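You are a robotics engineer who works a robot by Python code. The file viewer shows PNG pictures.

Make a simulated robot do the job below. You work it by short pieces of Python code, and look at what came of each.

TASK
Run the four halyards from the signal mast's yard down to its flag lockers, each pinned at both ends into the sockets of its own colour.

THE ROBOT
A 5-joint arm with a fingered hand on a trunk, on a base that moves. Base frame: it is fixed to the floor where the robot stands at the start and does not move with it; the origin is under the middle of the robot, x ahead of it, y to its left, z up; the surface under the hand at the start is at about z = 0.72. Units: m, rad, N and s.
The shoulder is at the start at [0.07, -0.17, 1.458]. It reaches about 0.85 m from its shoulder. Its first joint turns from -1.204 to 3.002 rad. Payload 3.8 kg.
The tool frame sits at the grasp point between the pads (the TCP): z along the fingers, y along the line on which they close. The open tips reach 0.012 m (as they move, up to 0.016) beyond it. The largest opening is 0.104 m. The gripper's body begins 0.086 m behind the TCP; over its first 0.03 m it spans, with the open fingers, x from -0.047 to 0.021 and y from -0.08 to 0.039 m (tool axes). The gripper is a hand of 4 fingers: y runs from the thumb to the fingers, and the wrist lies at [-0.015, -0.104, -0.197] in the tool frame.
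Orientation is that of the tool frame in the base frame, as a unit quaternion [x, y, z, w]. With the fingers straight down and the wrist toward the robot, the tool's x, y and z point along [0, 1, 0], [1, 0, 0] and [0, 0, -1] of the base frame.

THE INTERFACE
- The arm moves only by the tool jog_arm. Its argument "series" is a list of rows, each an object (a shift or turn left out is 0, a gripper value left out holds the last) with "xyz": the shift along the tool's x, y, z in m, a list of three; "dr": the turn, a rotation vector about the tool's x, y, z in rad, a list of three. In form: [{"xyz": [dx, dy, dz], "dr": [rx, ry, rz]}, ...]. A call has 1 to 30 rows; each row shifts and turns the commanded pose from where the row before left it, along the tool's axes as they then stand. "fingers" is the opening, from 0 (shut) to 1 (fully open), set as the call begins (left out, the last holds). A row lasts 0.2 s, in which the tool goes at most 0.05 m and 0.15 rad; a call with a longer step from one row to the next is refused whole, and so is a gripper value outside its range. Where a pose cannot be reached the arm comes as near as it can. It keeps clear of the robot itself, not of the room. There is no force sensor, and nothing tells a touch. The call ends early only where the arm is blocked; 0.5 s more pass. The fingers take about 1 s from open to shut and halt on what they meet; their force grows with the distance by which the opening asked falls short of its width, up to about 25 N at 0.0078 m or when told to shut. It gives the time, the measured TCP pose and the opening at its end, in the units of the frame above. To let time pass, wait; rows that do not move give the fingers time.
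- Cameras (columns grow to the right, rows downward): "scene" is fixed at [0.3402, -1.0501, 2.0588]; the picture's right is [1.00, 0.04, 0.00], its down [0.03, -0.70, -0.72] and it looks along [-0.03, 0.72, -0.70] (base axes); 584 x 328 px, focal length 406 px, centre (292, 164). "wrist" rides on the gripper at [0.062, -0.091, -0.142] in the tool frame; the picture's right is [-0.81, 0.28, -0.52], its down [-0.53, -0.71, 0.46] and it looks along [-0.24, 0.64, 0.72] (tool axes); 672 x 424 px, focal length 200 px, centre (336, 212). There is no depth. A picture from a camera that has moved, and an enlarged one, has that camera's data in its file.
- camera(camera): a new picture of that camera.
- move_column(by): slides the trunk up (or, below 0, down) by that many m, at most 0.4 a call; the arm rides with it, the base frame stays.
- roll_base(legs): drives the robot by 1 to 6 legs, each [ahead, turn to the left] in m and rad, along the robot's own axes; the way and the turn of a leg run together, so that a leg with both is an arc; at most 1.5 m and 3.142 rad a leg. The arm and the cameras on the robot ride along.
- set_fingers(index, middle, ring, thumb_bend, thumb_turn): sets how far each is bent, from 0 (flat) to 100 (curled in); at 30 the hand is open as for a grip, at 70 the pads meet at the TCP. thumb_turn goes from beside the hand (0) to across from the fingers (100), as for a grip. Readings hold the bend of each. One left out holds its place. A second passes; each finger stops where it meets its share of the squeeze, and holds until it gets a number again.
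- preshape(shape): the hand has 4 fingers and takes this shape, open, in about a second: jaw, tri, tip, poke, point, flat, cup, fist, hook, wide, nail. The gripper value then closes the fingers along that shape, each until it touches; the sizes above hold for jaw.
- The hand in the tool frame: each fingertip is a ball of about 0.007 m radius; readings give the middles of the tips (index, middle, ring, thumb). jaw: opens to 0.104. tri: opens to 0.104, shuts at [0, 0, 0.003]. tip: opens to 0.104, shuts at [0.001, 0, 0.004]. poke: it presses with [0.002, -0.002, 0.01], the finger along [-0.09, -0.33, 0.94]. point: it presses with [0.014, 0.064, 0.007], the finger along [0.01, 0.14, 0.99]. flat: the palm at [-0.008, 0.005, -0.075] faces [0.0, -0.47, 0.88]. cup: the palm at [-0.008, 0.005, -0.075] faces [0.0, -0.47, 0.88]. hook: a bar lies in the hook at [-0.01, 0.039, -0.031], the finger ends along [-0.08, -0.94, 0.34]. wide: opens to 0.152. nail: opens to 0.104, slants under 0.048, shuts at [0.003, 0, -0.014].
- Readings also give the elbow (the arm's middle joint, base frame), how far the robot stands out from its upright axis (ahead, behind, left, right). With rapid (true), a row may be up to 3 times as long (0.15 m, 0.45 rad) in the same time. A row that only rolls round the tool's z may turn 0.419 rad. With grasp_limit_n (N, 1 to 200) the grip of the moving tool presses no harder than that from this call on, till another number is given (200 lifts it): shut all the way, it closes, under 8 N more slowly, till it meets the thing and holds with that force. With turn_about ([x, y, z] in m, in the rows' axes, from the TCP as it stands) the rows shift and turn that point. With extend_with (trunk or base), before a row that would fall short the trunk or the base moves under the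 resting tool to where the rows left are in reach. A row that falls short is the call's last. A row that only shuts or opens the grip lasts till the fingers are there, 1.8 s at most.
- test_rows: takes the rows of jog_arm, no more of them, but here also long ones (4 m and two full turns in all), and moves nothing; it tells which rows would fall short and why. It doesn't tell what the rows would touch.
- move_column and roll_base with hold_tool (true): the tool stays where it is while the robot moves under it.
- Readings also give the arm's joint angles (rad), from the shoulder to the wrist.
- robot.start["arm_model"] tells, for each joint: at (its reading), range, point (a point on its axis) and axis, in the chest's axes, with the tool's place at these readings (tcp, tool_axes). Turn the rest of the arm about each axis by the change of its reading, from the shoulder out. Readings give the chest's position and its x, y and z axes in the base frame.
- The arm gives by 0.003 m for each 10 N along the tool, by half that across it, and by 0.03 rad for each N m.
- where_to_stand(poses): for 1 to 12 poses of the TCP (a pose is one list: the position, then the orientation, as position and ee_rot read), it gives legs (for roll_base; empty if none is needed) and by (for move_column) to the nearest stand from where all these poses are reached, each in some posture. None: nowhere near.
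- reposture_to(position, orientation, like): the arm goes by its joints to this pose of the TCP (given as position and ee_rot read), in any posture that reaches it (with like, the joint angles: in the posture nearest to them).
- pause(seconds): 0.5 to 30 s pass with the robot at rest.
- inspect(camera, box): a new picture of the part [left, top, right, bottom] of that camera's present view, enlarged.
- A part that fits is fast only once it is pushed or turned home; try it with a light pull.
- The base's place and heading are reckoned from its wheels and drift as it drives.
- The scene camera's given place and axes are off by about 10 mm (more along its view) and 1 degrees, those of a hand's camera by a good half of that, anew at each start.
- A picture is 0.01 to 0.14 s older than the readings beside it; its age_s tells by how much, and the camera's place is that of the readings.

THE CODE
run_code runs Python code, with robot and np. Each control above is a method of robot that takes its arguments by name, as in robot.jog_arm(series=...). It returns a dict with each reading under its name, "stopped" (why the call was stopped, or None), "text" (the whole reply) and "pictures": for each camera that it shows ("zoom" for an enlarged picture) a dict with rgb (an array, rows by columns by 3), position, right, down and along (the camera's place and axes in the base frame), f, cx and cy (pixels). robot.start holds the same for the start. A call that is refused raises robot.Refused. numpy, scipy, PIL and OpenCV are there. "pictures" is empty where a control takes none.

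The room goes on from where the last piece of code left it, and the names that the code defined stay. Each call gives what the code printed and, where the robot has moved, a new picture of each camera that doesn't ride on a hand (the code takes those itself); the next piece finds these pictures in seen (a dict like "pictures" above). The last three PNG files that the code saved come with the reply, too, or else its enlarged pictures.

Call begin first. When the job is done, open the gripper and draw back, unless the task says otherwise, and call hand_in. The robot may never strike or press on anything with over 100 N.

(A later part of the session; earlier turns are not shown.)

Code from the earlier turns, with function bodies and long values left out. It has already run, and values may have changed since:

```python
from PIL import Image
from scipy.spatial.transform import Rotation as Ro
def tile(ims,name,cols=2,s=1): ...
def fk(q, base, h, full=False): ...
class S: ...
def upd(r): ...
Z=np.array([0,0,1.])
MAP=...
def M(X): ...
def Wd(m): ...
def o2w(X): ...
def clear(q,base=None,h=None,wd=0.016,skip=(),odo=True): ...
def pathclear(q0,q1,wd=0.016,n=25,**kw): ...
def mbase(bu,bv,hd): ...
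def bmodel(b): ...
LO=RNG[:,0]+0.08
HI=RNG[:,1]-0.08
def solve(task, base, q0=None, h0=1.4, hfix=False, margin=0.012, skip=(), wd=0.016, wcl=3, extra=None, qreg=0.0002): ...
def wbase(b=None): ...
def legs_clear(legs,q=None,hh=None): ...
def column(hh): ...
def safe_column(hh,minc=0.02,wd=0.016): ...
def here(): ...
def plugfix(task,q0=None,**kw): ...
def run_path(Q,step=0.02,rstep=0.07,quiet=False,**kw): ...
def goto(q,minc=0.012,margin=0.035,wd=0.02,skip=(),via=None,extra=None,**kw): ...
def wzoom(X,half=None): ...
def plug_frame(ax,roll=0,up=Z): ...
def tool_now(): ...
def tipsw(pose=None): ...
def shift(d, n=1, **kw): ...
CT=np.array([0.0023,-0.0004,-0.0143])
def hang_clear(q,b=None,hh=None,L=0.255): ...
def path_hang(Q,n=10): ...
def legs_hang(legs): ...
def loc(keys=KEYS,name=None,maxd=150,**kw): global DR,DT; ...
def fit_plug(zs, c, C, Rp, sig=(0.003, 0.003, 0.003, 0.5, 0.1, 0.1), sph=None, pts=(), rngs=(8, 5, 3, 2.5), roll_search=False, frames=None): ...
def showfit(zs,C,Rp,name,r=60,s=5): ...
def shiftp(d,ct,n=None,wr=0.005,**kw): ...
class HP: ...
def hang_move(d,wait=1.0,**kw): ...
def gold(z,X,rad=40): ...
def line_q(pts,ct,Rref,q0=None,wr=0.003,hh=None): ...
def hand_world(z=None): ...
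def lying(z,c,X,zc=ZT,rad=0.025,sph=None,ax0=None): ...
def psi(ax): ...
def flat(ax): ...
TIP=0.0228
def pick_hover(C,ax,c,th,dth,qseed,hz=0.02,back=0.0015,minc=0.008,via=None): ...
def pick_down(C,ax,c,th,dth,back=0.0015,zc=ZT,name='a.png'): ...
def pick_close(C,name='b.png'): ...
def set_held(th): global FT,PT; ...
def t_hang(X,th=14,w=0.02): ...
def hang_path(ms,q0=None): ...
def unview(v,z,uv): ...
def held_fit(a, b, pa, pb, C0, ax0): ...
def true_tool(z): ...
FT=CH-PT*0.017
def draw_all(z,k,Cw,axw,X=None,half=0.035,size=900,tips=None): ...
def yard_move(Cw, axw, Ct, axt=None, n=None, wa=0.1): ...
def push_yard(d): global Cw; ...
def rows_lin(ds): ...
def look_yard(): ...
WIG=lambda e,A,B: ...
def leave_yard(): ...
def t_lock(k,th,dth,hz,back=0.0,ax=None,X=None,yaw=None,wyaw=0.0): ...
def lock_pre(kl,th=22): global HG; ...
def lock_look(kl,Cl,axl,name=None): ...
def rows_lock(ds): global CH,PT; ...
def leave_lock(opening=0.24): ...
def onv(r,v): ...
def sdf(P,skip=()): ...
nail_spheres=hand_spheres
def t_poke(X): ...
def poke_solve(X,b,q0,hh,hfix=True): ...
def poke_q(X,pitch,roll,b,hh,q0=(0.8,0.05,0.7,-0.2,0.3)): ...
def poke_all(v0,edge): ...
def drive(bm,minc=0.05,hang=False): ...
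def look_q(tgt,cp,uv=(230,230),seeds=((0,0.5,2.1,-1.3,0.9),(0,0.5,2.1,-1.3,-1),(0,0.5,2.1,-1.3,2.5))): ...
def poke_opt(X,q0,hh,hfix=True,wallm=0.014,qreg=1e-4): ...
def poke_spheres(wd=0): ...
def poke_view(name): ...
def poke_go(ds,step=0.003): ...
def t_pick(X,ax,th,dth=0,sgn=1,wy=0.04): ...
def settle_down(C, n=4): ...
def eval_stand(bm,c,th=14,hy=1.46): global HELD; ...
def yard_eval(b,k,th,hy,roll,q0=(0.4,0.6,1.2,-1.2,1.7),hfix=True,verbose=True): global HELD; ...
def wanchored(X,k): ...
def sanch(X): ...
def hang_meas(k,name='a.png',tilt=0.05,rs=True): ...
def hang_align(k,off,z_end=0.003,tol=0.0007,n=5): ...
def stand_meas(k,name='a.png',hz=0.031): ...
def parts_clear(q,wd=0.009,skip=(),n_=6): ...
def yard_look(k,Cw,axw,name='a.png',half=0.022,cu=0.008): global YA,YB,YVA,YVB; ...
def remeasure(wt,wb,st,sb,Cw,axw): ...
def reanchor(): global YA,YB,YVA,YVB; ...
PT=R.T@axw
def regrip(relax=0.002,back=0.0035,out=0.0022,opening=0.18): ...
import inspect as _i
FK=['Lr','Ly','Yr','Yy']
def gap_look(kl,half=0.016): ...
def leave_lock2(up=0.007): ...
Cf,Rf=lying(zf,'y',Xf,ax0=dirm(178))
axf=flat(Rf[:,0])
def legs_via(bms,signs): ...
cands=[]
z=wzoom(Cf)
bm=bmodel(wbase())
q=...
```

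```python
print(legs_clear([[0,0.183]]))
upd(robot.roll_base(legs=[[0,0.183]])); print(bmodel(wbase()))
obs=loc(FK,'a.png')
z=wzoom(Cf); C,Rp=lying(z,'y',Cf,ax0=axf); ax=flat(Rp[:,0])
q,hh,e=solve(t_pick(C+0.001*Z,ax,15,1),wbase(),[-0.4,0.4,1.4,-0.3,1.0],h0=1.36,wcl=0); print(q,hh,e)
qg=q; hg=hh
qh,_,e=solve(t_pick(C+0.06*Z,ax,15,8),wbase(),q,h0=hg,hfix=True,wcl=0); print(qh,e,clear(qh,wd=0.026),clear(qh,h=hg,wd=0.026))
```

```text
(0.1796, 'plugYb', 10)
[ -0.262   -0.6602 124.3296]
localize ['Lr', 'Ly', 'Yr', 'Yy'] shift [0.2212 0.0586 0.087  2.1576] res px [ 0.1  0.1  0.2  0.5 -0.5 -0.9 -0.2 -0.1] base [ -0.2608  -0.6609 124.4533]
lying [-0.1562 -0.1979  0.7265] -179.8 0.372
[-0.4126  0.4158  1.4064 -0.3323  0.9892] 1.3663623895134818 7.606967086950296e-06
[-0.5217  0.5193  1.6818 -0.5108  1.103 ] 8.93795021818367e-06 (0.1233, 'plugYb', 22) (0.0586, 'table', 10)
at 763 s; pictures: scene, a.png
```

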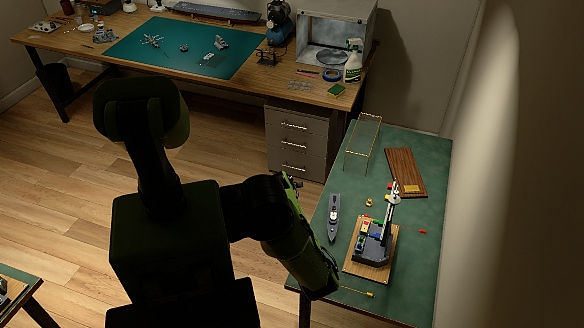

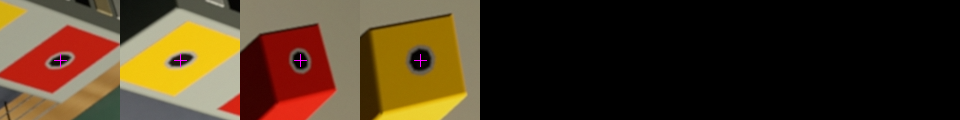

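```python
goto(qh,wd=0.026,minc=0.05,margin=0.06,fingers=0.25)
safe_column(hg,wd=0.026); print(S.h)
z=wzoom(C); C,Rp=lying(z,'y',C,ax0=ax,sph=hand_world(z)); ax=flat(Rp[:,0])
qh2,_,e=plugfix(t_pick(C-ax*0.0015+0.02*Z,ax,15,3),qg); print(qh2,e)
pick_hover(C,ax,'y',15,3,qg)
z=wzoom(C); C,Rp=lying(z,'y',C,ax0=ax,sph=hand_world(z)); ax=flat(Rp[:,0]); showfit([z],C,Rp,'a.png')
print(plugfix(t_pick(C-ax*0.0015+0.001*Z,ax,15,1),S.q))
```

```text
path (0.1233, 'plugYb', 22)
at [-0.159  -0.1968  0.8635] q err [ 0.0037 -0.0023 -0.0028 -0.0002 -0.002 ] h 1.4583 w 0.0254
1.3672
lying [-0.1575 -0.1992  0.7265] -177.1 0.162
[-0.4471  0.4452  1.5071 -0.4151  0.9628] 0.0004674999227906386
hover [-0.4471  0.4452  1.5071 -0.4151  0.9628] 0.0004674999227906386
path (0.0186, 'table', 8)
at [-0.1572 -0.198   0.7311] q err [-0.0019 -0.0022 -0.0031  0.0121 -0.0008] h 1.3672 w 0.0254
lying [-0.1591 -0.2004  0.7265] 180.0 0.091
(array([-0.4155,  0.4139,  1.4032, -0.3222,  0.9946]), 1.3672, 1.1088319955011822e-06)
at 774 s; pictures: scene, a.png
```

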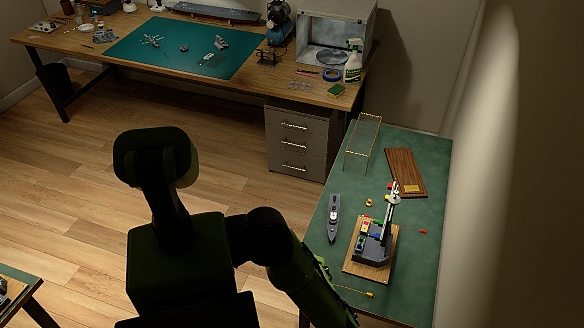

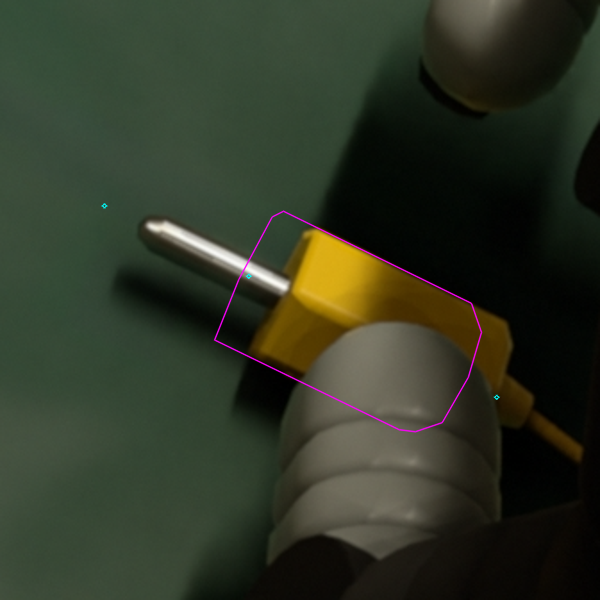

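```python
C0=C-ax*0.003
C,Rp,cst=fit_plug([z],'y',C0,plug_frame(ax),sig=(0.003,0.003,0.00005,0.03,0.01,0.1),sph=hand_world(z),rngs=(12,6,3,2.5)); ax=flat(Rp[:,0]); print(M(C),psi(ax),cst); showfit([z],C,Rp,'b.png')
assert abs(M(C)[0]+0.156)<0.0015
C,ax=pick_down(C,ax,'y',15,1)
```

```text
[-0.156  -0.2004  0.7265] -179.98266359984726 0.11344630550551556
plug [-0.1551 -0.1999  0.7265] -179.6 0.216 in tool [-0.0012  0.0007  0.0099]
plug [-0.1566 -0.199   0.7265] -179.6 0.284 in tool [-0.0001 -0.0002  0.0064]
tips [[-0.1526 -0.1798  0.727 ]
 [-0.153  -0.2192  0.7274]] th 14.4
in tool [ 0.0026 -0.0006  0.0008] [0.9669 0.0141 0.2546]
at 777 s; pictures: scene, b.png, a.png
```

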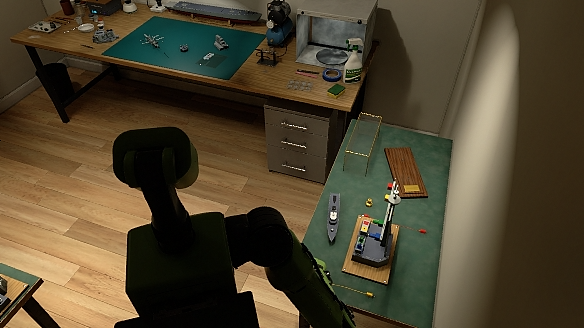

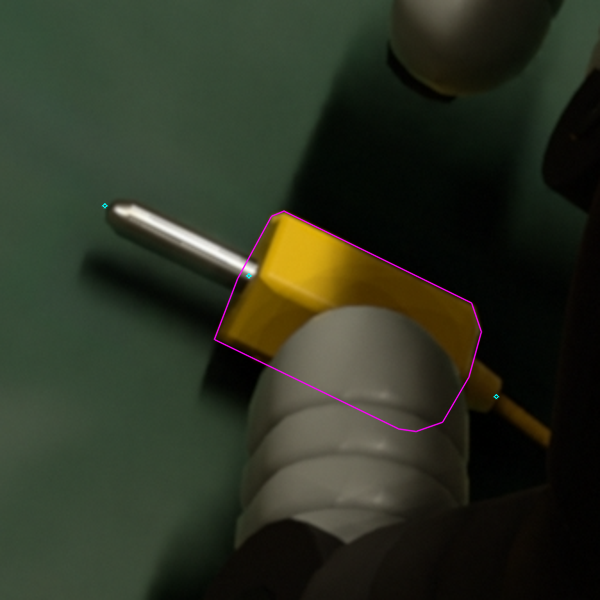

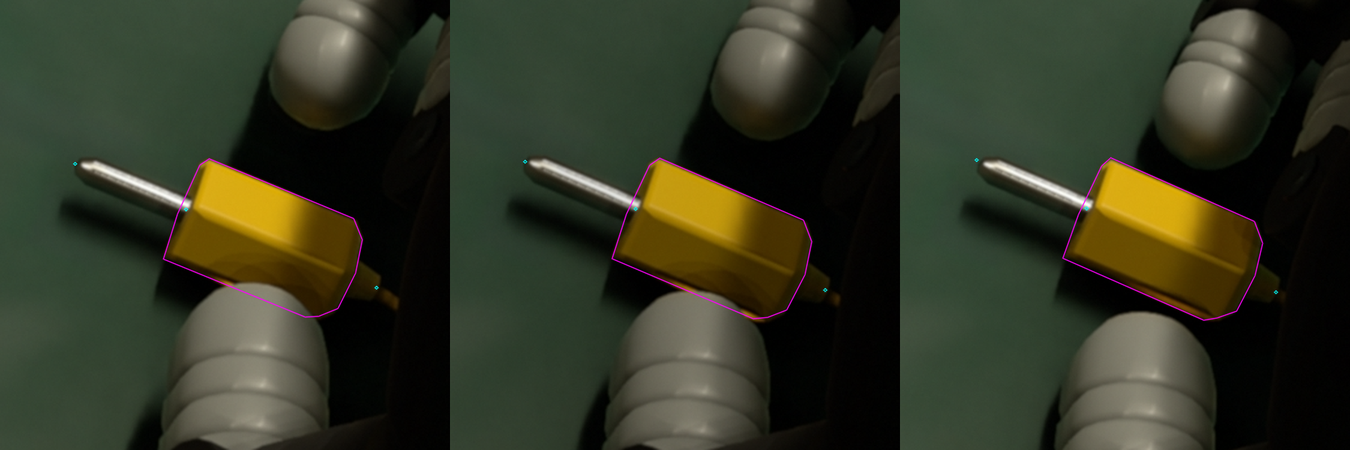

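```python
settle_down(C,n=2)
z=wzoom(C); C2,Rp,cst=fit_plug([z],'y',C,plug_frame(ax),sig=(0.003,0.003,0.00005,0.03,0.01,0.1),sph=hand_world(z),rngs=(12,6,3,2.5)); showfit([z],C2,Rp,'a.png')
print('in tool',z['tR'].T@(C2-z['tp'])-CT)
```

```text
step 0 picture shift [ 5 -1] 1.0 [0.7263 0.7268]
step 1 picture shift [ 1 -2] 1.0 [0.7268 0.7272]
in tool [0.0019 0.0004 0.0006]
at 778 s; pictures: scene, a.png
```

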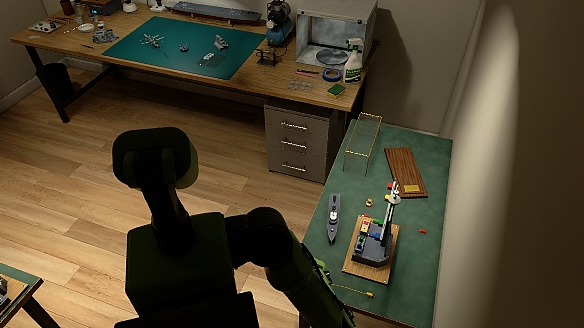

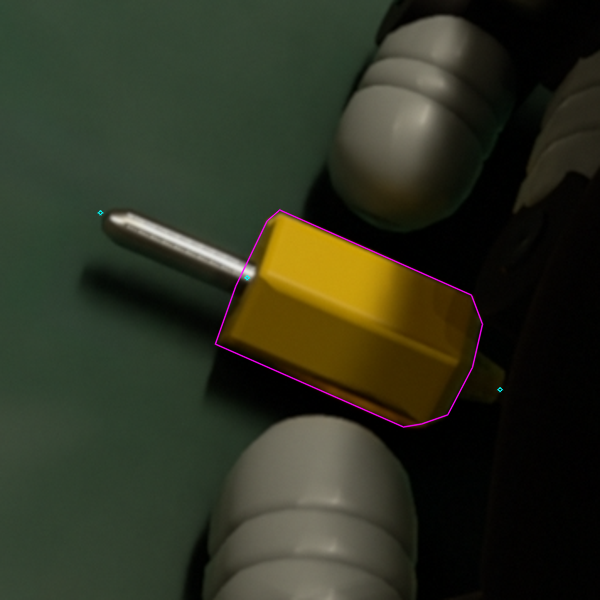

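```python
pick_close(C2); print(tipsw())
```

```text
0.009 [ 0.0043  0.01   -0.014   0.0032 -0.0133 -0.0166]
0.0083
0.0068 [ 0.004   0.0094 -0.0129  0.0024 -0.013  -0.0149]
[[-0.1552 -0.1897  0.7325]
 [-0.1531 -0.2121  0.7332]]
at 782 s; pictures: scene, b.png
```

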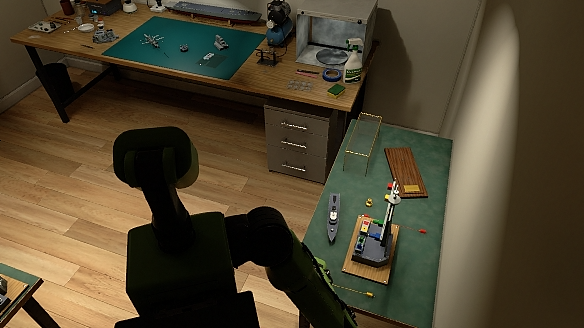

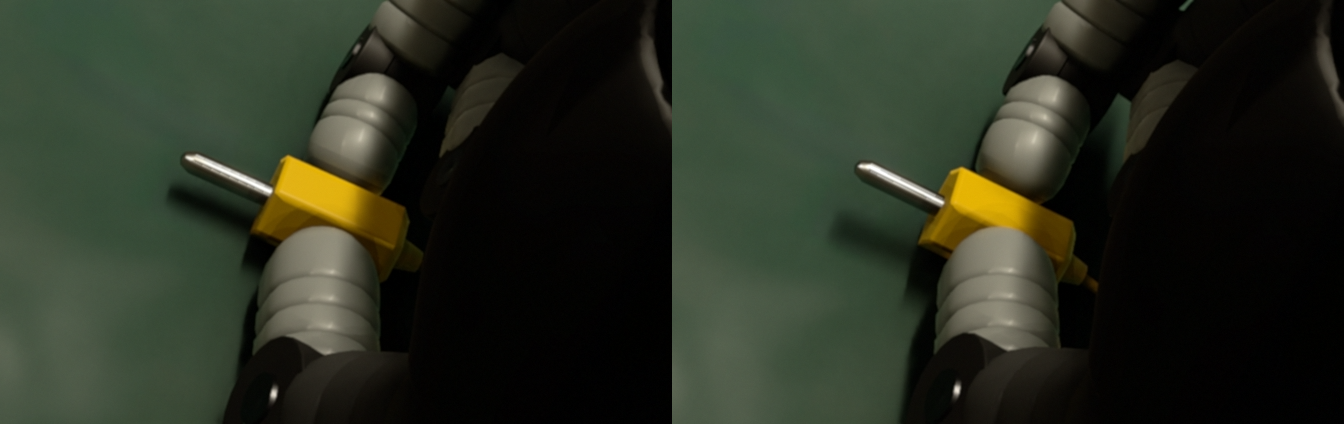

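```python
set_held(14); HELD=True
shift(0.008*Z,1); print(S.w)
safe_column(1.46,minc=0.005,wd=0.009); print(S.w,M(o2w(S.p)))
Q=hang_path([[-0.11,-0.205,0.87],[-0.085,-0.21,0.92],[-0.08,-0.21,0.97],[-0.08,-0.21,1.02]])
Image.fromarray(robot.camera(camera='wrist')['pictures']['wrist']['rgb']).save('b.png')
```

```text
0.0068
0.0068 [-0.155  -0.1969  0.819 ]
[-0.5611  0.5646  1.6513 -0.4944  1.1919] 0.0 (0.0985, 'plugYb', 22) (-0.0366, 'table')
[-0.7328  0.7874  1.8195 -0.4898  1.3776] 0.0 (0.0799, 'plugYb', 20) (-0.0368, 'table')
[-0.75    0.888   2.0613 -0.9823  1.8074] 0.0015 (0.0771, 'plugYb', 20) (-0.0372, 'table')
[-0.7026  0.9163  2.238  -1.3862  2.0872] 0.0006 (0.0858, 'plugYb', 20) (-0.0283, 'table')
at 784 s; pictures: scene, b.png
```

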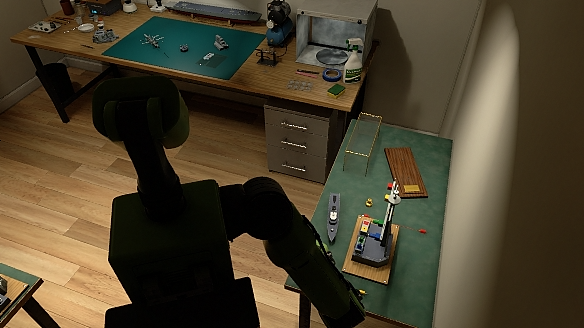

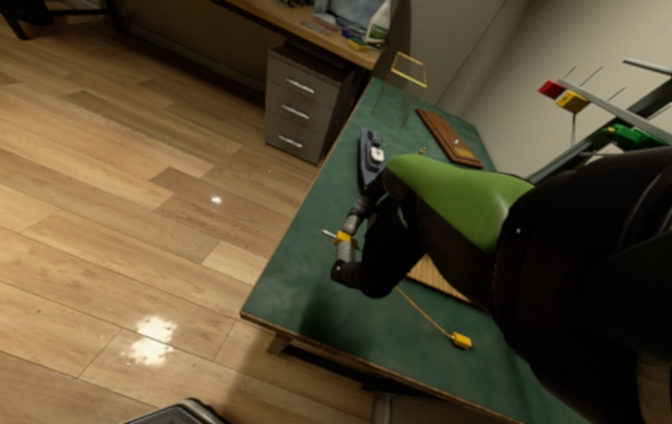

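```python
Q=hang_path([[-0.125,-0.2,0.87],[-0.115,-0.2,0.91],[-0.115,-0.195,0.94],[-0.115,-0.195,0.97],[-0.115,-0.19,1.0],[-0.12,-0.185,1.05]])
assert min(pathclear(a,b)[0] for a,b in zip(Q[:-1],Q[1:]))>0.05
run_path(Q,step=0.006,rstep=0.05); upd(robot.pause(seconds=3))
print(S.w,hang_clear(S.q))
z=wzoom(o2w(S.p)-Z*0.22); tile([robot.camera(camera='wrist')['pictures']['wrist']['rgb'],wzoom(o2w(S.p)+here()[1]@CT)['rgb']],'b.png')
```

```text
[-0.524   0.5312  1.6553 -0.5336  1.1598] 0.0 (0.1051, 'table', 0) (-0.0366, 'table')
[-0.6115  0.6508  1.8114 -0.6207  1.2951] 0.0 (0.1003, 'plugYb', 20) (-0.037, 'table')
[-0.6481  0.7368  1.9171 -0.7117  1.404 ] 0.0 (0.097, 'plugYb', 20) (-0.0372, 'table')
[-0.7042  0.8485  2.0215 -0.7771  1.5233] 0.0 (0.0975, 'plugYb', 20) (-0.0372, 'table')
[-0.7389  0.9657  2.1166 -0.8835  1.6857] 0.0 (0.1048, 'plugYb', 20) (-0.0277, 'table')
[-0.75    1.1056  2.2795 -1.138   1.943 ] 0.0006 (0.1045, 'wall', 35) (0.0023, 'table')
at [-0.1351 -0.1786  1.0368] q err [-0.006   0.0114 -0.0015  0.005   0.015 ] h 1.458 w 0.0051
0.0051 (0.053, 'table')
at 797 s; pictures: scene, b.png
```

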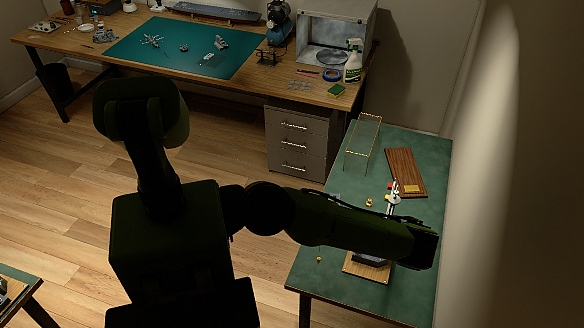

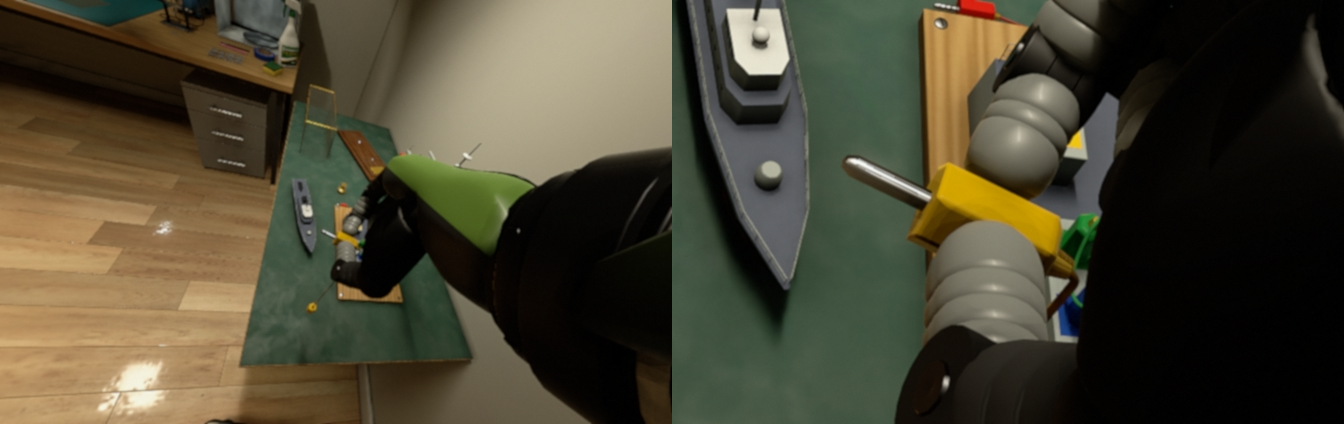

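```python
Q=hang_path([[-0.16,-0.165,1.08],[-0.21,-0.15,1.11],[-0.27,-0.15,1.13],[-0.33,-0.16,1.14]])
assert min(pathclear(a,b)[0] for a,b in zip(Q[:-1],Q[1:]))>0.08
run_path(Q,step=0.01,rstep=0.05); upd(robot.pause(seconds=2)); print(S.w,S.r['stands out'],S.r['elbow'])
for bm_ in [(-0.56,0.10,11),(-0.54,0.15,11),(-0.55,0.2,5)]: eval_stand(bm_,'y')
legs=legs_via([(-0.60,-0.48),(-0.56,0.10,11)],[1,1]); print(np.round(legs,3),legs_clear(legs),legs_hang(legs))
```

```text
[-0.75    1.2697  2.2945 -0.9491  1.8844] 0.0019 (0.1039, 'wall', 35) (0.053, 'table')
[-0.75    1.5035  2.2474 -0.6104  1.84  ] 0.0029 (0.1072, 'wall', 35) (0.0829, 'table')
[-0.0108  0.3991  2.3328 -1.749   1.0551] 0.0 (0.1155, 'wall', 35) (0.1133, 'table')
[ 0.079   0.2139  2.3129 -1.7383  0.7345] 0.0 (0.2844, 'ant-0.12', 35) (0.1435, 'table')
at [-0.3468 -0.1571  1.1273] q err [-0.002   0.0021 -0.0019  0.0073  0.0035] h 1.4611 w 0.0052
0.0052 [0.508, 0.272, 0.309, 0.309] [0.3487, -0.441, 1.1321]
(-0.56, 0.1, 11) yard [ 0.3927  0.005   1.287  -1.4823  1.9135] [(0.0, (0.0404, 'Yr', 10)), (0.0, (0.0187, 'yard', 9))] (10, 79) roll 40
      lock [-0.0577 -0.0322  1.347  -0.0215 -1.3485] 1.337 0.0 (0.0183, 'plugLg', 10) y at 62
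(-0.54, 0.15, 11) yard [ 0.3099  0.0788  1.4137 -1.5398  1.8904] [(0.0, (0.0389, 'Yr', 10)), (0.0, (0.0187, 'yard', 9))] (-12, 79) roll 35
      lock [-0.1336  0.0659  1.395   0.0076 -1.2477] 1.343 0.0 (0.019, 'plugLg', 10) y at 61
(-0.55, 0.2, 5) yard [ 0.3871  0.0672  1.2989 -1.4957  1.7826] [(0.0, (0.0387, 'Yr', 10)), (0.0, (0.0187, 'yard', 9))] (-14, 79) roll 35
      lock [-0.0666  0.0551  1.3566 -0.0209 -1.2587] 1.336 0.0 (0.0205, 'railL', 4) y at 55
[[ 0.     0.482]
 [ 0.383  0.   ]
 [ 0.    -1.152]
 [ 0.581  0.   ]
 [ 0.    -1.31 ]] (0.0952, 'mtop', 4) (0.0076, 'case')
at 812 s; pictures: scene
```

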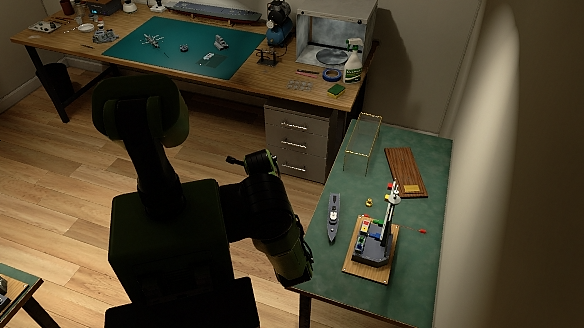

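```python
Q=hang_path([[-0.335,-0.16,1.17],[-0.33,-0.165,1.21]])
legs=legs_via([(-0.60,-0.48),(-0.56,0.13,10)],[1,1])
run_path(Q,step=0.01,rstep=0.05); upd(robot.pause(seconds=1))
print(np.round(legs,3),legs_clear(legs),legs_hang(legs),S.w)
```

```text
[ 0.1533  0.2047  2.3478 -1.8459  0.7163] 0.0 (0.309, 'plugYb', 35) (0.1848, 'table')
[ 0.2257  0.2146  2.4333 -1.96    0.6456] 0.0021 (0.3022, 'plugYb', 35) (0.2096, 'table')
at [-0.3463 -0.1642  1.1921] q err [-0.0007  0.0004  0.0017 -0.003   0.0024] h 1.4611 w 0.0052
[[ 0.     0.482]
 [ 0.383  0.   ]
 [ 0.    -1.148]
 [ 0.611  0.   ]
 [ 0.    -1.331]] (0.1516, 'mtop', 4) (0.0727, 'case') 0.0052
at 816 s; pictures: scene
```

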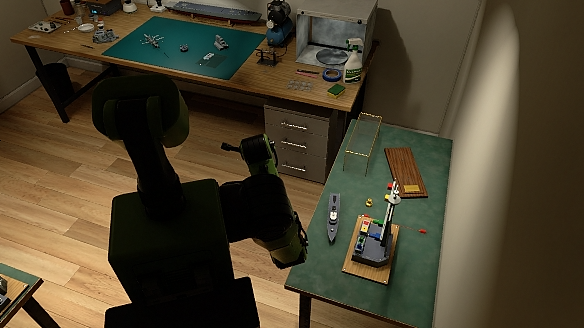

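```python
legs=legs_via([(-0.60,-0.48),(-0.66,0.11,90)],[1,1])[:4]; print(np.round(legs,3),legs_clear(legs),legs_hang(legs))
r=upd(robot.roll_base(legs=legs)); print(bmodel(wbase()),r['stopped'],S.w)
upd(robot.pause(seconds=2))
```

```text
[[ 0.     0.482]
 [ 0.383  0.   ]
 [ 0.    -0.981]
 [ 0.593  0.   ]] (0.3052, 'plugYb', 35) (0.2481, 'table')
[-0.6562  0.0997 95.4927] None 0.0053
at 828 s; pictures: scene
```

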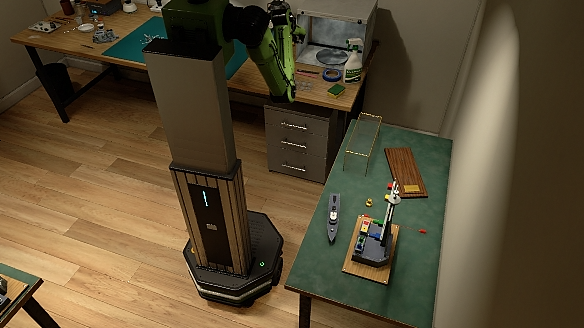

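```python
legs=[[0,float(np.radians(10-95.5))]]; print(legs_clear(legs),legs_hang(legs))
r=upd(robot.roll_base(legs=legs)); print(bmodel(wbase()),r['stopped'],S.w)
upd(robot.pause(seconds=2))
obs=loc(FK,'a.png',maxd=220); print(len(obs),bmodel(wbase()))
Image.fromarray(robot.camera(camera='wrist')['pictures']['wrist']['rgb']).save('b.png')
```

```text
(0.2173, 'mtop', 4) (0.0835, 'case')
[-0.6564  0.1024 11.0852] None 0.0051
localize ['Lr', 'Ly', 'Yr', 'Yy'] shift [  4.2036  -5.8262  -0.3378 -16.4292] res px [-0.2  0.1 -0.2  0.1  0.1 -0.1  0.3 -0.1] base [-0.66    0.1178 10.1496]
4 [-0.66    0.1178 10.1496]
at 835 s; pictures: scene, a.png, b.png
```

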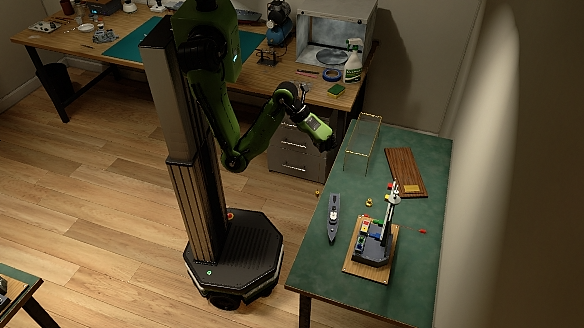

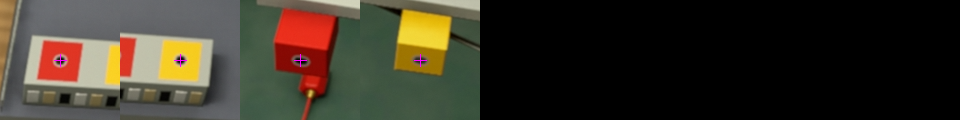

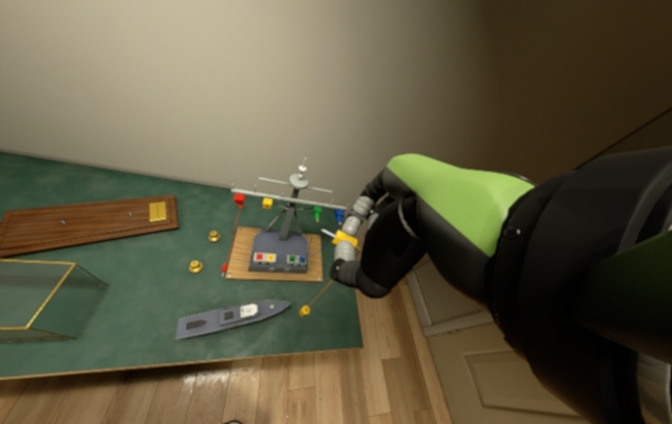

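```python
k='Yy'; kl='Ly'
for bm_ in [(-0.56,0.136,10.1),(-0.52,0.143,10.1),(-0.52,0.143,18),(-0.50,0.25,15)]:
    b=mbase(*bm_); print(bm_); yard_eval(b,k,14,1.46,0)
    q,_,e=solve(t_hang(Wd([0,0.03,1.068])),b,S.q,h0=1.46,hfix=True,wcl=0); R=fk(q,b,1.46)[1]; print('   hang',q,round(e,4),clear(q,b,1.46,0.009,(),False),'pin at',round(psi(R@PT)))
    q,_,e=solve(t_hang(Wd([0,0.03,1.03])),b,q,h0=1.46,hfix=True,wcl=0); R=fk(q,b,1.46)[1]; print('   hang',q,round(e,4),clear(q,b,1.46,0.009,(),False),'pin at',round(psi(R@PT)))
HELD=True
```

```text
(-0.56, 0.136, 10.1)
     [0.39, 0.05, 1.3, -1.5, 1.88] 1.46 0.0 roll 37 [('yard', 9, 0.019), ('ant0.08', 9, 0.02), ('strL', 8, 0.021), ('mast', 4, 0.021)]
     [0.29, 0.04, 1.45, -1.54, 1.89] 1.46 0.0 roll 37 [('Yr', 10, 0.044), ('plugYg', 7, 0.05), ('yard', 9, 0.05), ('ant0.08', 9, 0.051)]
   hang [ 0.1734  0.1058  1.8933 -1.39    0.5583] 0.0 (0.026, 'mtop2', 4) pin at 74
   hang [ 0.1372  0.1004  1.7996 -1.2592  0.5507] 0.0 (0.0117, 'disc', 4) pin at 74
(-0.52, 0.143, 10.1)
     [0.26, 0.05, 1.49, -1.56, 1.89] 1.46 0.0 roll 37 [('yard', 9, 0.019), ('ant0.08', 9, 0.02), ('mast', 4, 0.021), ('strL', 8, 0.021)]
     [0.16, 0.04, 1.62, -1.59, 1.89] 1.46 0.0 roll 37 [('Yr', 10, 0.044), ('plugYg', 7, 0.05), ('yard', 9, 0.05), ('ant0.08', 9, 0.051)]
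   hang [ 0.061   0.119   2.0347 -1.4206  0.5816] 0.0 (0.0257, 'mtop2', 4) pin at 73
   hang [ 0.0212  0.1126  1.9388 -1.2837  0.5717] 0.0 (0.0115, 'disc', 4) pin at 74
(-0.52, 0.143, 18)
     [0.19, 0.17, 1.57, -1.61, 2.0] 1.46 0.0 roll 31 [('yard', 5, 0.018), ('Yr', 10, 0.018), ('ant0.08', 9, 0.02), ('mast', 4, 0.021)]
     [0.1, 0.16, 1.69, -1.64, 2.02] 1.46 0.0 roll 31 [('Yr', 10, 0.042), ('yard', 5, 0.05), ('ant0.08', 9, 0.051), ('plugYg', 6, 0.052)]
   hang [-0.0306  0.3109  2.1045 -1.4524  0.898 ] 0.0 (0.0225, 'mtop2', 4) pin at 68
   hang [-0.0727  0.2946  2.0074 -1.304   0.8689] 0.0 (0.0087, 'disc', 4) pin at 70
(-0.5, 0.25, 15)
     [0.11, 0.31, 1.63, -1.61, 1.94] 1.46 0.0 roll 22 [('Yr', 10, 0.015), ('yard', 5, 0.018), ('ant0.08', 9, 0.02), ('mast', 4, 0.02)]
     [0.01, 0.31, 1.74, -1.63, 1.97] 1.46 0.0 roll 22 [('Yr', 10, 0.04), ('yard', 5, 0.049), ('disc', 7, 0.05), ('ant0.08', 9, 0.052)]
   hang [-0.1131  0.5255  2.119  -1.5236  1.3014] 0.0 (0.019, 'mtop', 4) pin at 46
   hang [-0.1624  0.5031  2.0255 -1.3478  1.2454] 0.0 (0.0035, 'disc', 4) pin at 51
at 835 s; pictures: none, as the robot has not moved
```

```python
legs=[[0.05,0]]; print(legs_clear([[0.1,0]]),legs_hang([[0.1,0]]))
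r=upd(robot.roll_base(legs=legs)); upd(robot.pause(seconds=1.5)); r=upd(robot.roll_base(legs=legs)); upd(robot.pause(seconds=2))
obs=loc(FK,'a.png'); print(len(obs),bmodel(wbase()),S.w)
Q=hang_path([[-0.05,0.03,1.14],[-0.03,0.03,1.10],[0,0.03,1.075]])
```

```text
(0.1551, 'mtop', 4) (0.0886, 'plugYg')
localize ['Lr', 'Ly', 'Yr', 'Yy'] shift [0.3264 0.8865 0.0617 0.3653] res px [-0.1 -0.2 -0.2 -0.2  0.2  0.2 -0.   0.2] base [-0.564   0.1331 10.1763]
4 [-0.564   0.1331 10.1763] 0.0049
[ 0.1673  0.1007  2.1953 -1.6851  0.5506] 0.0 (0.0872, 'mtop', 4) (0.0698, 'Yy')
[ 0.1463  0.1008  2.0519 -1.5207  0.5511] 0.0 (0.0521, 'mtop', 4) (0.0314, 'lockL')
[ 0.1917  0.102   1.8918 -1.4064  0.5517] 0.0 (0.0253, 'mtop', 4) (0.0051, 'lockL')
at 842 s; pictures: scene, a.png
```

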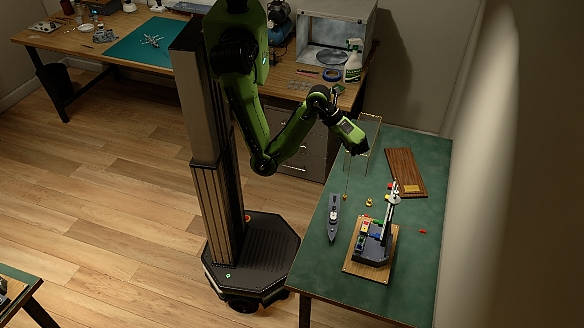

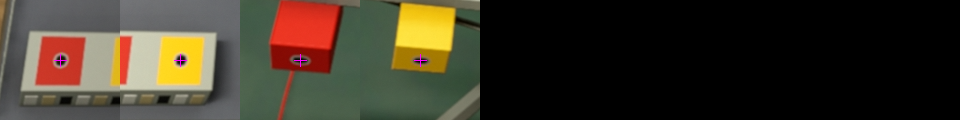

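```python
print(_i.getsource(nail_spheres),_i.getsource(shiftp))
def t_hang2(X,a=0,b=0,w=0.02,th=14):
    dn=Ro.from_rotvec([np.radians(a),np.radians(b),0]).as_matrix()@np.array([-np.sin(np.radians(th)),0,np.cos(np.radians(th))])
    return lambda p,R:np.r_[p+R@FT-X,w*(R@dn+Z)]
for a_ in (-20,-10,0,10,20):
    for b_ in (-15,0,15):
        q,_,e=plugfix(t_hang2(Wd([0,0.03,1.035]),a_,b_),Q[-1]); R=fk(q,wbase(),S.h)[1]; print(a_,b_,q,round(e,4),parts_clear(q,n_=2),'pin',round(psi(R@PT)),round(np.degrees(np.arcsin((R@PT)[2]))))
Image.fromarray(wzoom(o2w(S.p)+here()[1]@CT)['rgb']).save('b.png')
```

```text
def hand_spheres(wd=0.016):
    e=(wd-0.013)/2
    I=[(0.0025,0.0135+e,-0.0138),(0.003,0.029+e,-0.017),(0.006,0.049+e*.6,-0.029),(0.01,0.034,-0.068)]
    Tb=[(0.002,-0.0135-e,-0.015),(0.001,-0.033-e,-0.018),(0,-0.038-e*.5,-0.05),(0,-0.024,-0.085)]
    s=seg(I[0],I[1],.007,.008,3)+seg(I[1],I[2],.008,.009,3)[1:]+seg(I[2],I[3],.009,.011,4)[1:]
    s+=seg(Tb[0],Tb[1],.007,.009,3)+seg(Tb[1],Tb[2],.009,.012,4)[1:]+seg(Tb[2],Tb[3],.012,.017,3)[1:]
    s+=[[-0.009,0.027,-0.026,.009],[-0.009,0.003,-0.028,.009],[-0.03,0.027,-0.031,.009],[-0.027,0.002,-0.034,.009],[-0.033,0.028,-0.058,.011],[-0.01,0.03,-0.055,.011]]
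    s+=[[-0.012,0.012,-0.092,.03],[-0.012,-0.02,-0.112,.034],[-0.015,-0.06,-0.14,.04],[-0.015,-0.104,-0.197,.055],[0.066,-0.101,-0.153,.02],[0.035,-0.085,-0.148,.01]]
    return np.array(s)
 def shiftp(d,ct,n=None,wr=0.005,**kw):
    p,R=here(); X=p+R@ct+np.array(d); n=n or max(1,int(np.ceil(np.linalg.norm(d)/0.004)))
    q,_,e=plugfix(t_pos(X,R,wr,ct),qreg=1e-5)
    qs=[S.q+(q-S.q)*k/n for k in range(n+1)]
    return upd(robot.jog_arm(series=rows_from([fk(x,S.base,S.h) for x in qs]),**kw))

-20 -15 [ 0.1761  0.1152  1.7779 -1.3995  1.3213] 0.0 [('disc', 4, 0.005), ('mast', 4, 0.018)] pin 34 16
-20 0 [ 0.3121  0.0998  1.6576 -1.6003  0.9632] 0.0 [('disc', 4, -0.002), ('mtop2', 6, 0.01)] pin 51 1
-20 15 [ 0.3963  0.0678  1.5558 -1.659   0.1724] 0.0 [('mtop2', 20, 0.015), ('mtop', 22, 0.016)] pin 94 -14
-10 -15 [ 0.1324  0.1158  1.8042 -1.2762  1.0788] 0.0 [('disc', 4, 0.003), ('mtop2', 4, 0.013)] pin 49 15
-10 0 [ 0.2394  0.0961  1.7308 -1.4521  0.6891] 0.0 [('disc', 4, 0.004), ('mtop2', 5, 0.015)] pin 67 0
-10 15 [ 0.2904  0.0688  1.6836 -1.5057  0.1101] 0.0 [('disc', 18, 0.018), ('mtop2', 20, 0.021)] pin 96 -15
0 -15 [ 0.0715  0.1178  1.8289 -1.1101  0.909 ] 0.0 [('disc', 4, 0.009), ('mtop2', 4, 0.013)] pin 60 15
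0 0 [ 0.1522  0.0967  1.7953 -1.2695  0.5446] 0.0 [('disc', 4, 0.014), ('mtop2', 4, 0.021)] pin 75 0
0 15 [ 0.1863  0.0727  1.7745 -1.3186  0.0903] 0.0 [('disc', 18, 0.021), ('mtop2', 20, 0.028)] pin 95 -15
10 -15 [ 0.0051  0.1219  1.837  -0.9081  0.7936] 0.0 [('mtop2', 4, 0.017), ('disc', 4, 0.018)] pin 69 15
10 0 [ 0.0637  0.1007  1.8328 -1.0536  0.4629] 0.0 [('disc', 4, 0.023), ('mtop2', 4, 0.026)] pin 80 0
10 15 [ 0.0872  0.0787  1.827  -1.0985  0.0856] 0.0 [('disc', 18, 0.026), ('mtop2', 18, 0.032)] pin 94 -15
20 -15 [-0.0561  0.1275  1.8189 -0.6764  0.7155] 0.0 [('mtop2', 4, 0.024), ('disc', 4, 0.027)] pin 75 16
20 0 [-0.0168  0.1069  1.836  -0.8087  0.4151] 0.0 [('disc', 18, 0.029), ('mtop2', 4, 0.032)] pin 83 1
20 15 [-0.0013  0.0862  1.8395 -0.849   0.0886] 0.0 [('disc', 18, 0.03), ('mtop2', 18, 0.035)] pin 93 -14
at 842 s; pictures: b.png
```

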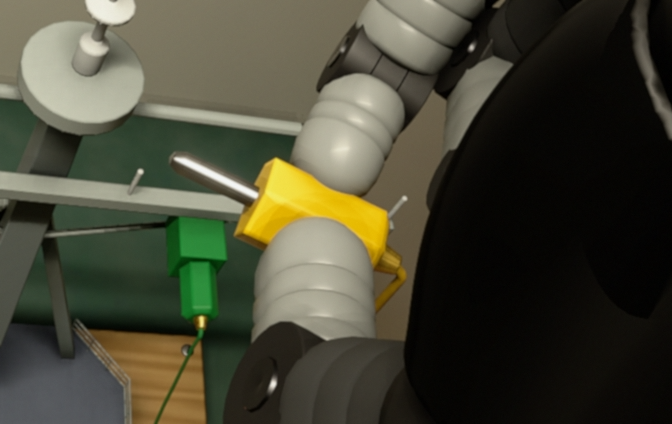

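```python
def hang_path2(ms,a=0,b=0):
    Q=[S.q]
    for m in ms:
        q,_,e=plugfix(t_hang2(Wd(m),a,b),Q[-1]); print(q,round(e,4),pathclear(Q[-1],q),path_hang([Q[-1],q])); Q.append(q)
    return Q
Q=hang_path2([[-0.05,0.03,1.14],[-0.03,0.03,1.10],[0,0.03,1.068]],10,0)
run_path(Q,step=0.006,rstep=0.04); upd(robot.pause(seconds=7))
FREE=['Ly','Lr']
p,R=tool_now(); HP.C=p+R@FT-Z*.2245; HP.R=plug_frame(-Z); off=hang_meas(kl)
```

```text
[ 0.06    0.1077  2.2464 -1.4642  0.4723] 0.0 (0.0967, 'mtop', 4) (0.071, 'Yy')
[ 0.0464  0.1068  2.097  -1.301   0.4713] 0.0 (0.0605, 'mtop', 4) (0.0321, 'lockL')
[ 0.0907  0.1059  1.9208 -1.1692  0.4696] 0.0 (0.0316, 'mtop', 4) (-0.0015, 'lockL')
at [0.0079 0.0472 1.0536] q err [ 0.0003 -0.0009  0.0012  0.0002  0.0014] h 1.461 w 0.0048
  gold None [342.6845  58.8786]
tip off mm [ 1.8003  1.3668 27.5594] tilt [-0.002  0.045] cost 0.159 anch [[-1.9, -5.3], [-1.8, -5.4]] 1
at 856 s; pictures: scene, a.png
```

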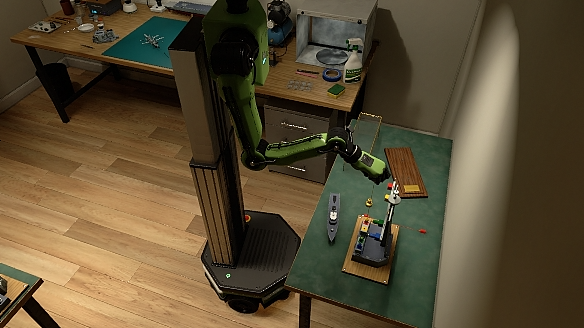

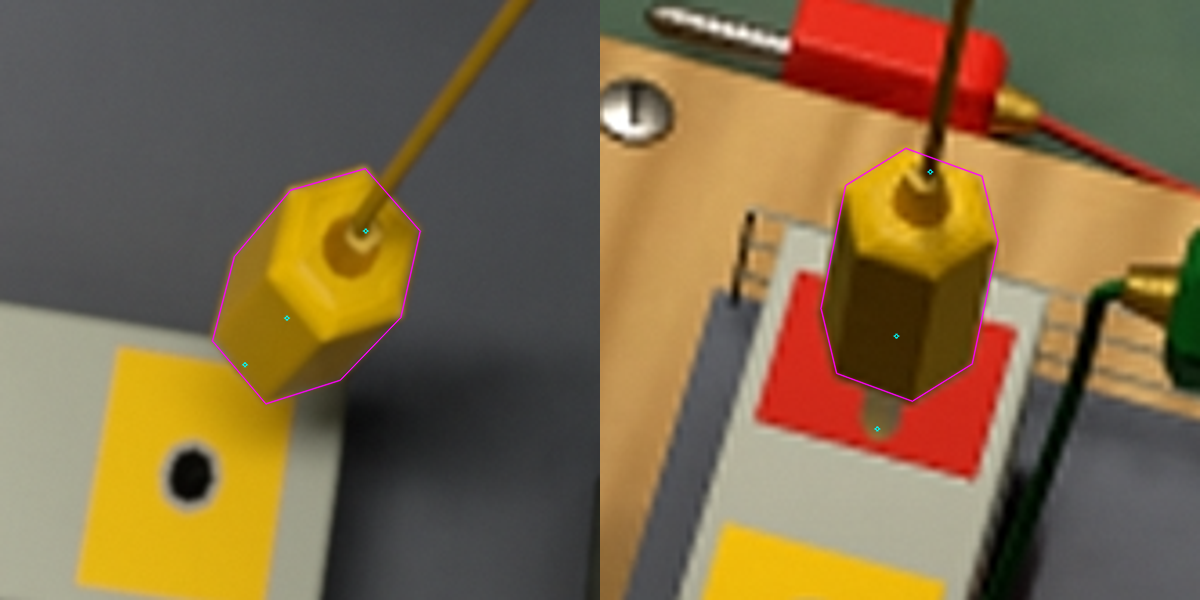

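```python
_gold=gold
def gold_none(*a,**k_): return None
gold=gold_none
hang_move([-off[0]*0.85,-off[1]*0.85,0.008-off[2]],wait=7); print(clear(S.q,wd=0.009))
off=hang_meas(kl)
```

```text
(0.028, 'mtop2', 4)
  gold None None
tip off mm [0.9855 0.1159 7.9465] tilt [-0.012  0.05 ] cost 0.135 anch [[0.4, -0.4], [0.3, -0.5]] 1
at 865 s; pictures: scene, a.png
```

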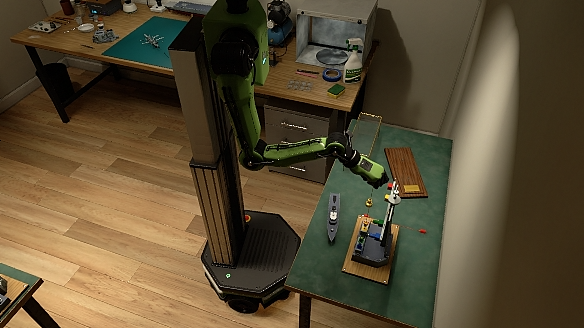

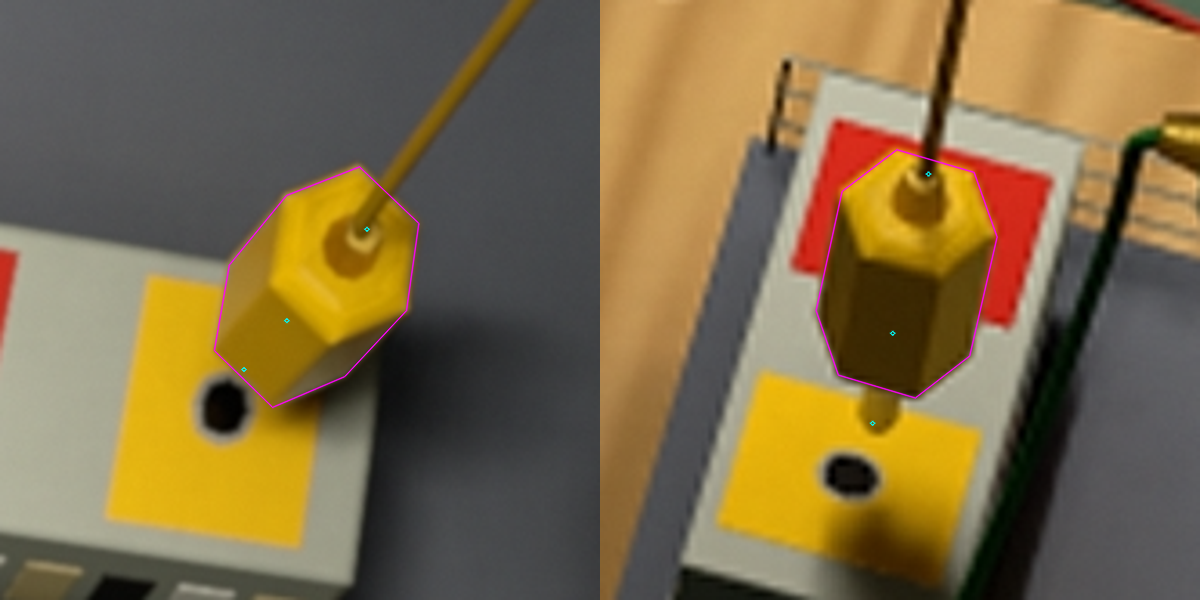

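```python
hang_move([-0.0013,0.0004,-0.005],wait=7); print(clear(S.q,wd=0.009))
HP.R=plug_frame(-Z); off=hang_meas(kl,'b.png',tilt=0.01); off=hang_meas(kl)
```

```text
(0.0278, 'mtop2', 4)
  gold None None
tip off mm [ 0.4949 -0.6613  3.6354] tilt [0.003 0.019] cost 0.163 anch [[-1.8, -5.5]] 1
  gold None None
tip off mm [0.3337 0.0585 3.5985] tilt [-0.002  0.047] cost 0.101 anch [[-1.8, -5.5]] 1
at 873 s; pictures: scene, b.png, a.png
```

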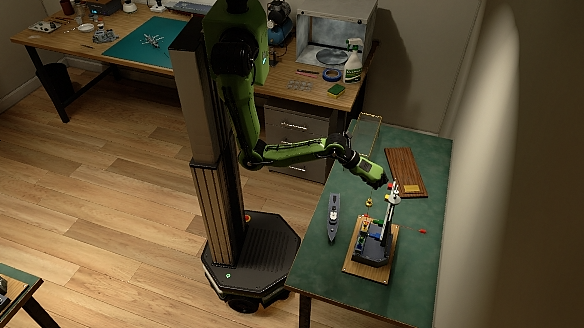

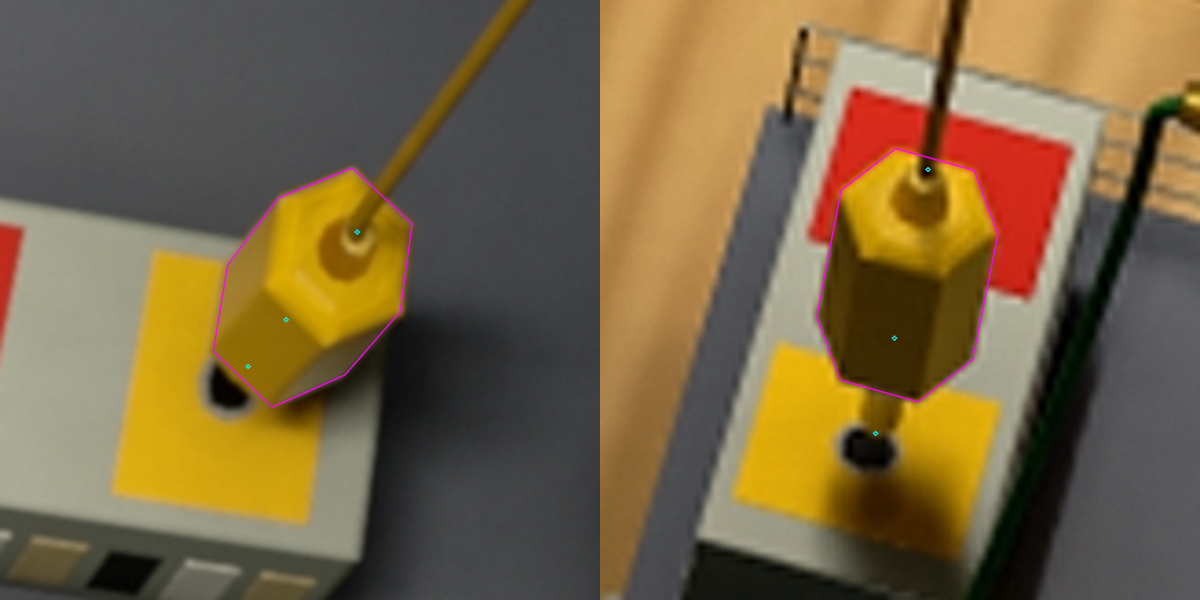

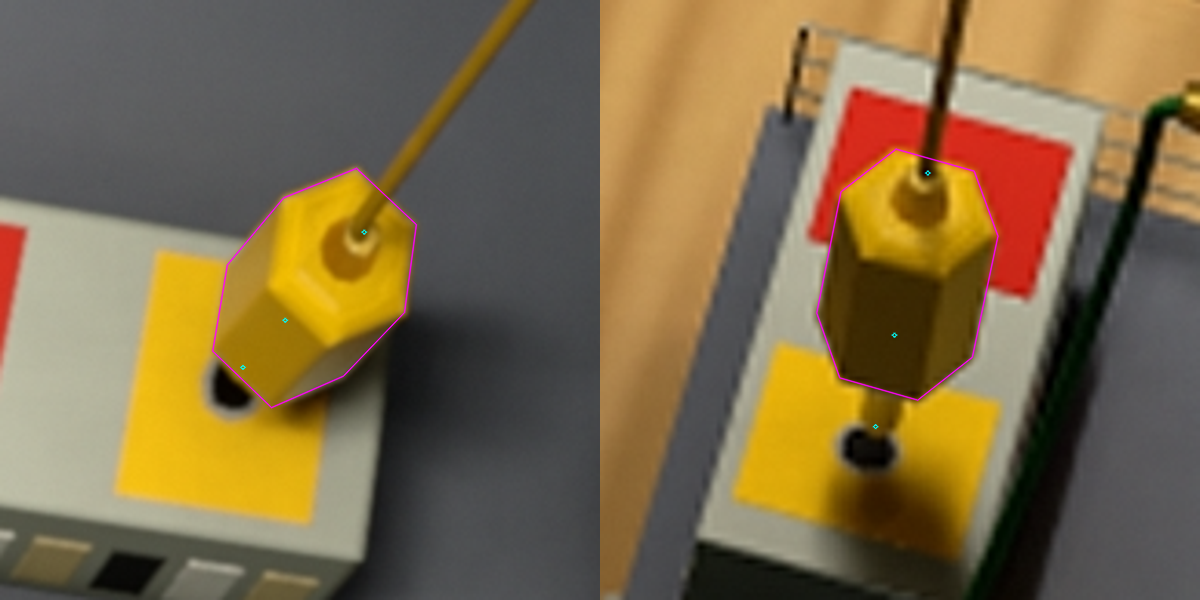

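```python
hang_move([-0.0003,0.0002,-.007],wait=3,n=7); print(clear(S.q,wd=0.009))
HP.C=MAP[kl]+Z*(TIP-0.002); HP.R=plug_frame(-Z); off=hang_meas(kl,tilt=0.1)
```

```text
(0.0259, 'disc', 4)
  gold None None
tip off mm [ 0.1745  0.2089 -3.0774] tilt [-0.032  0.126] cost 0.34 anch [[-1.9, -0.7]] 1
at 877 s; pictures: scene, a.png
```

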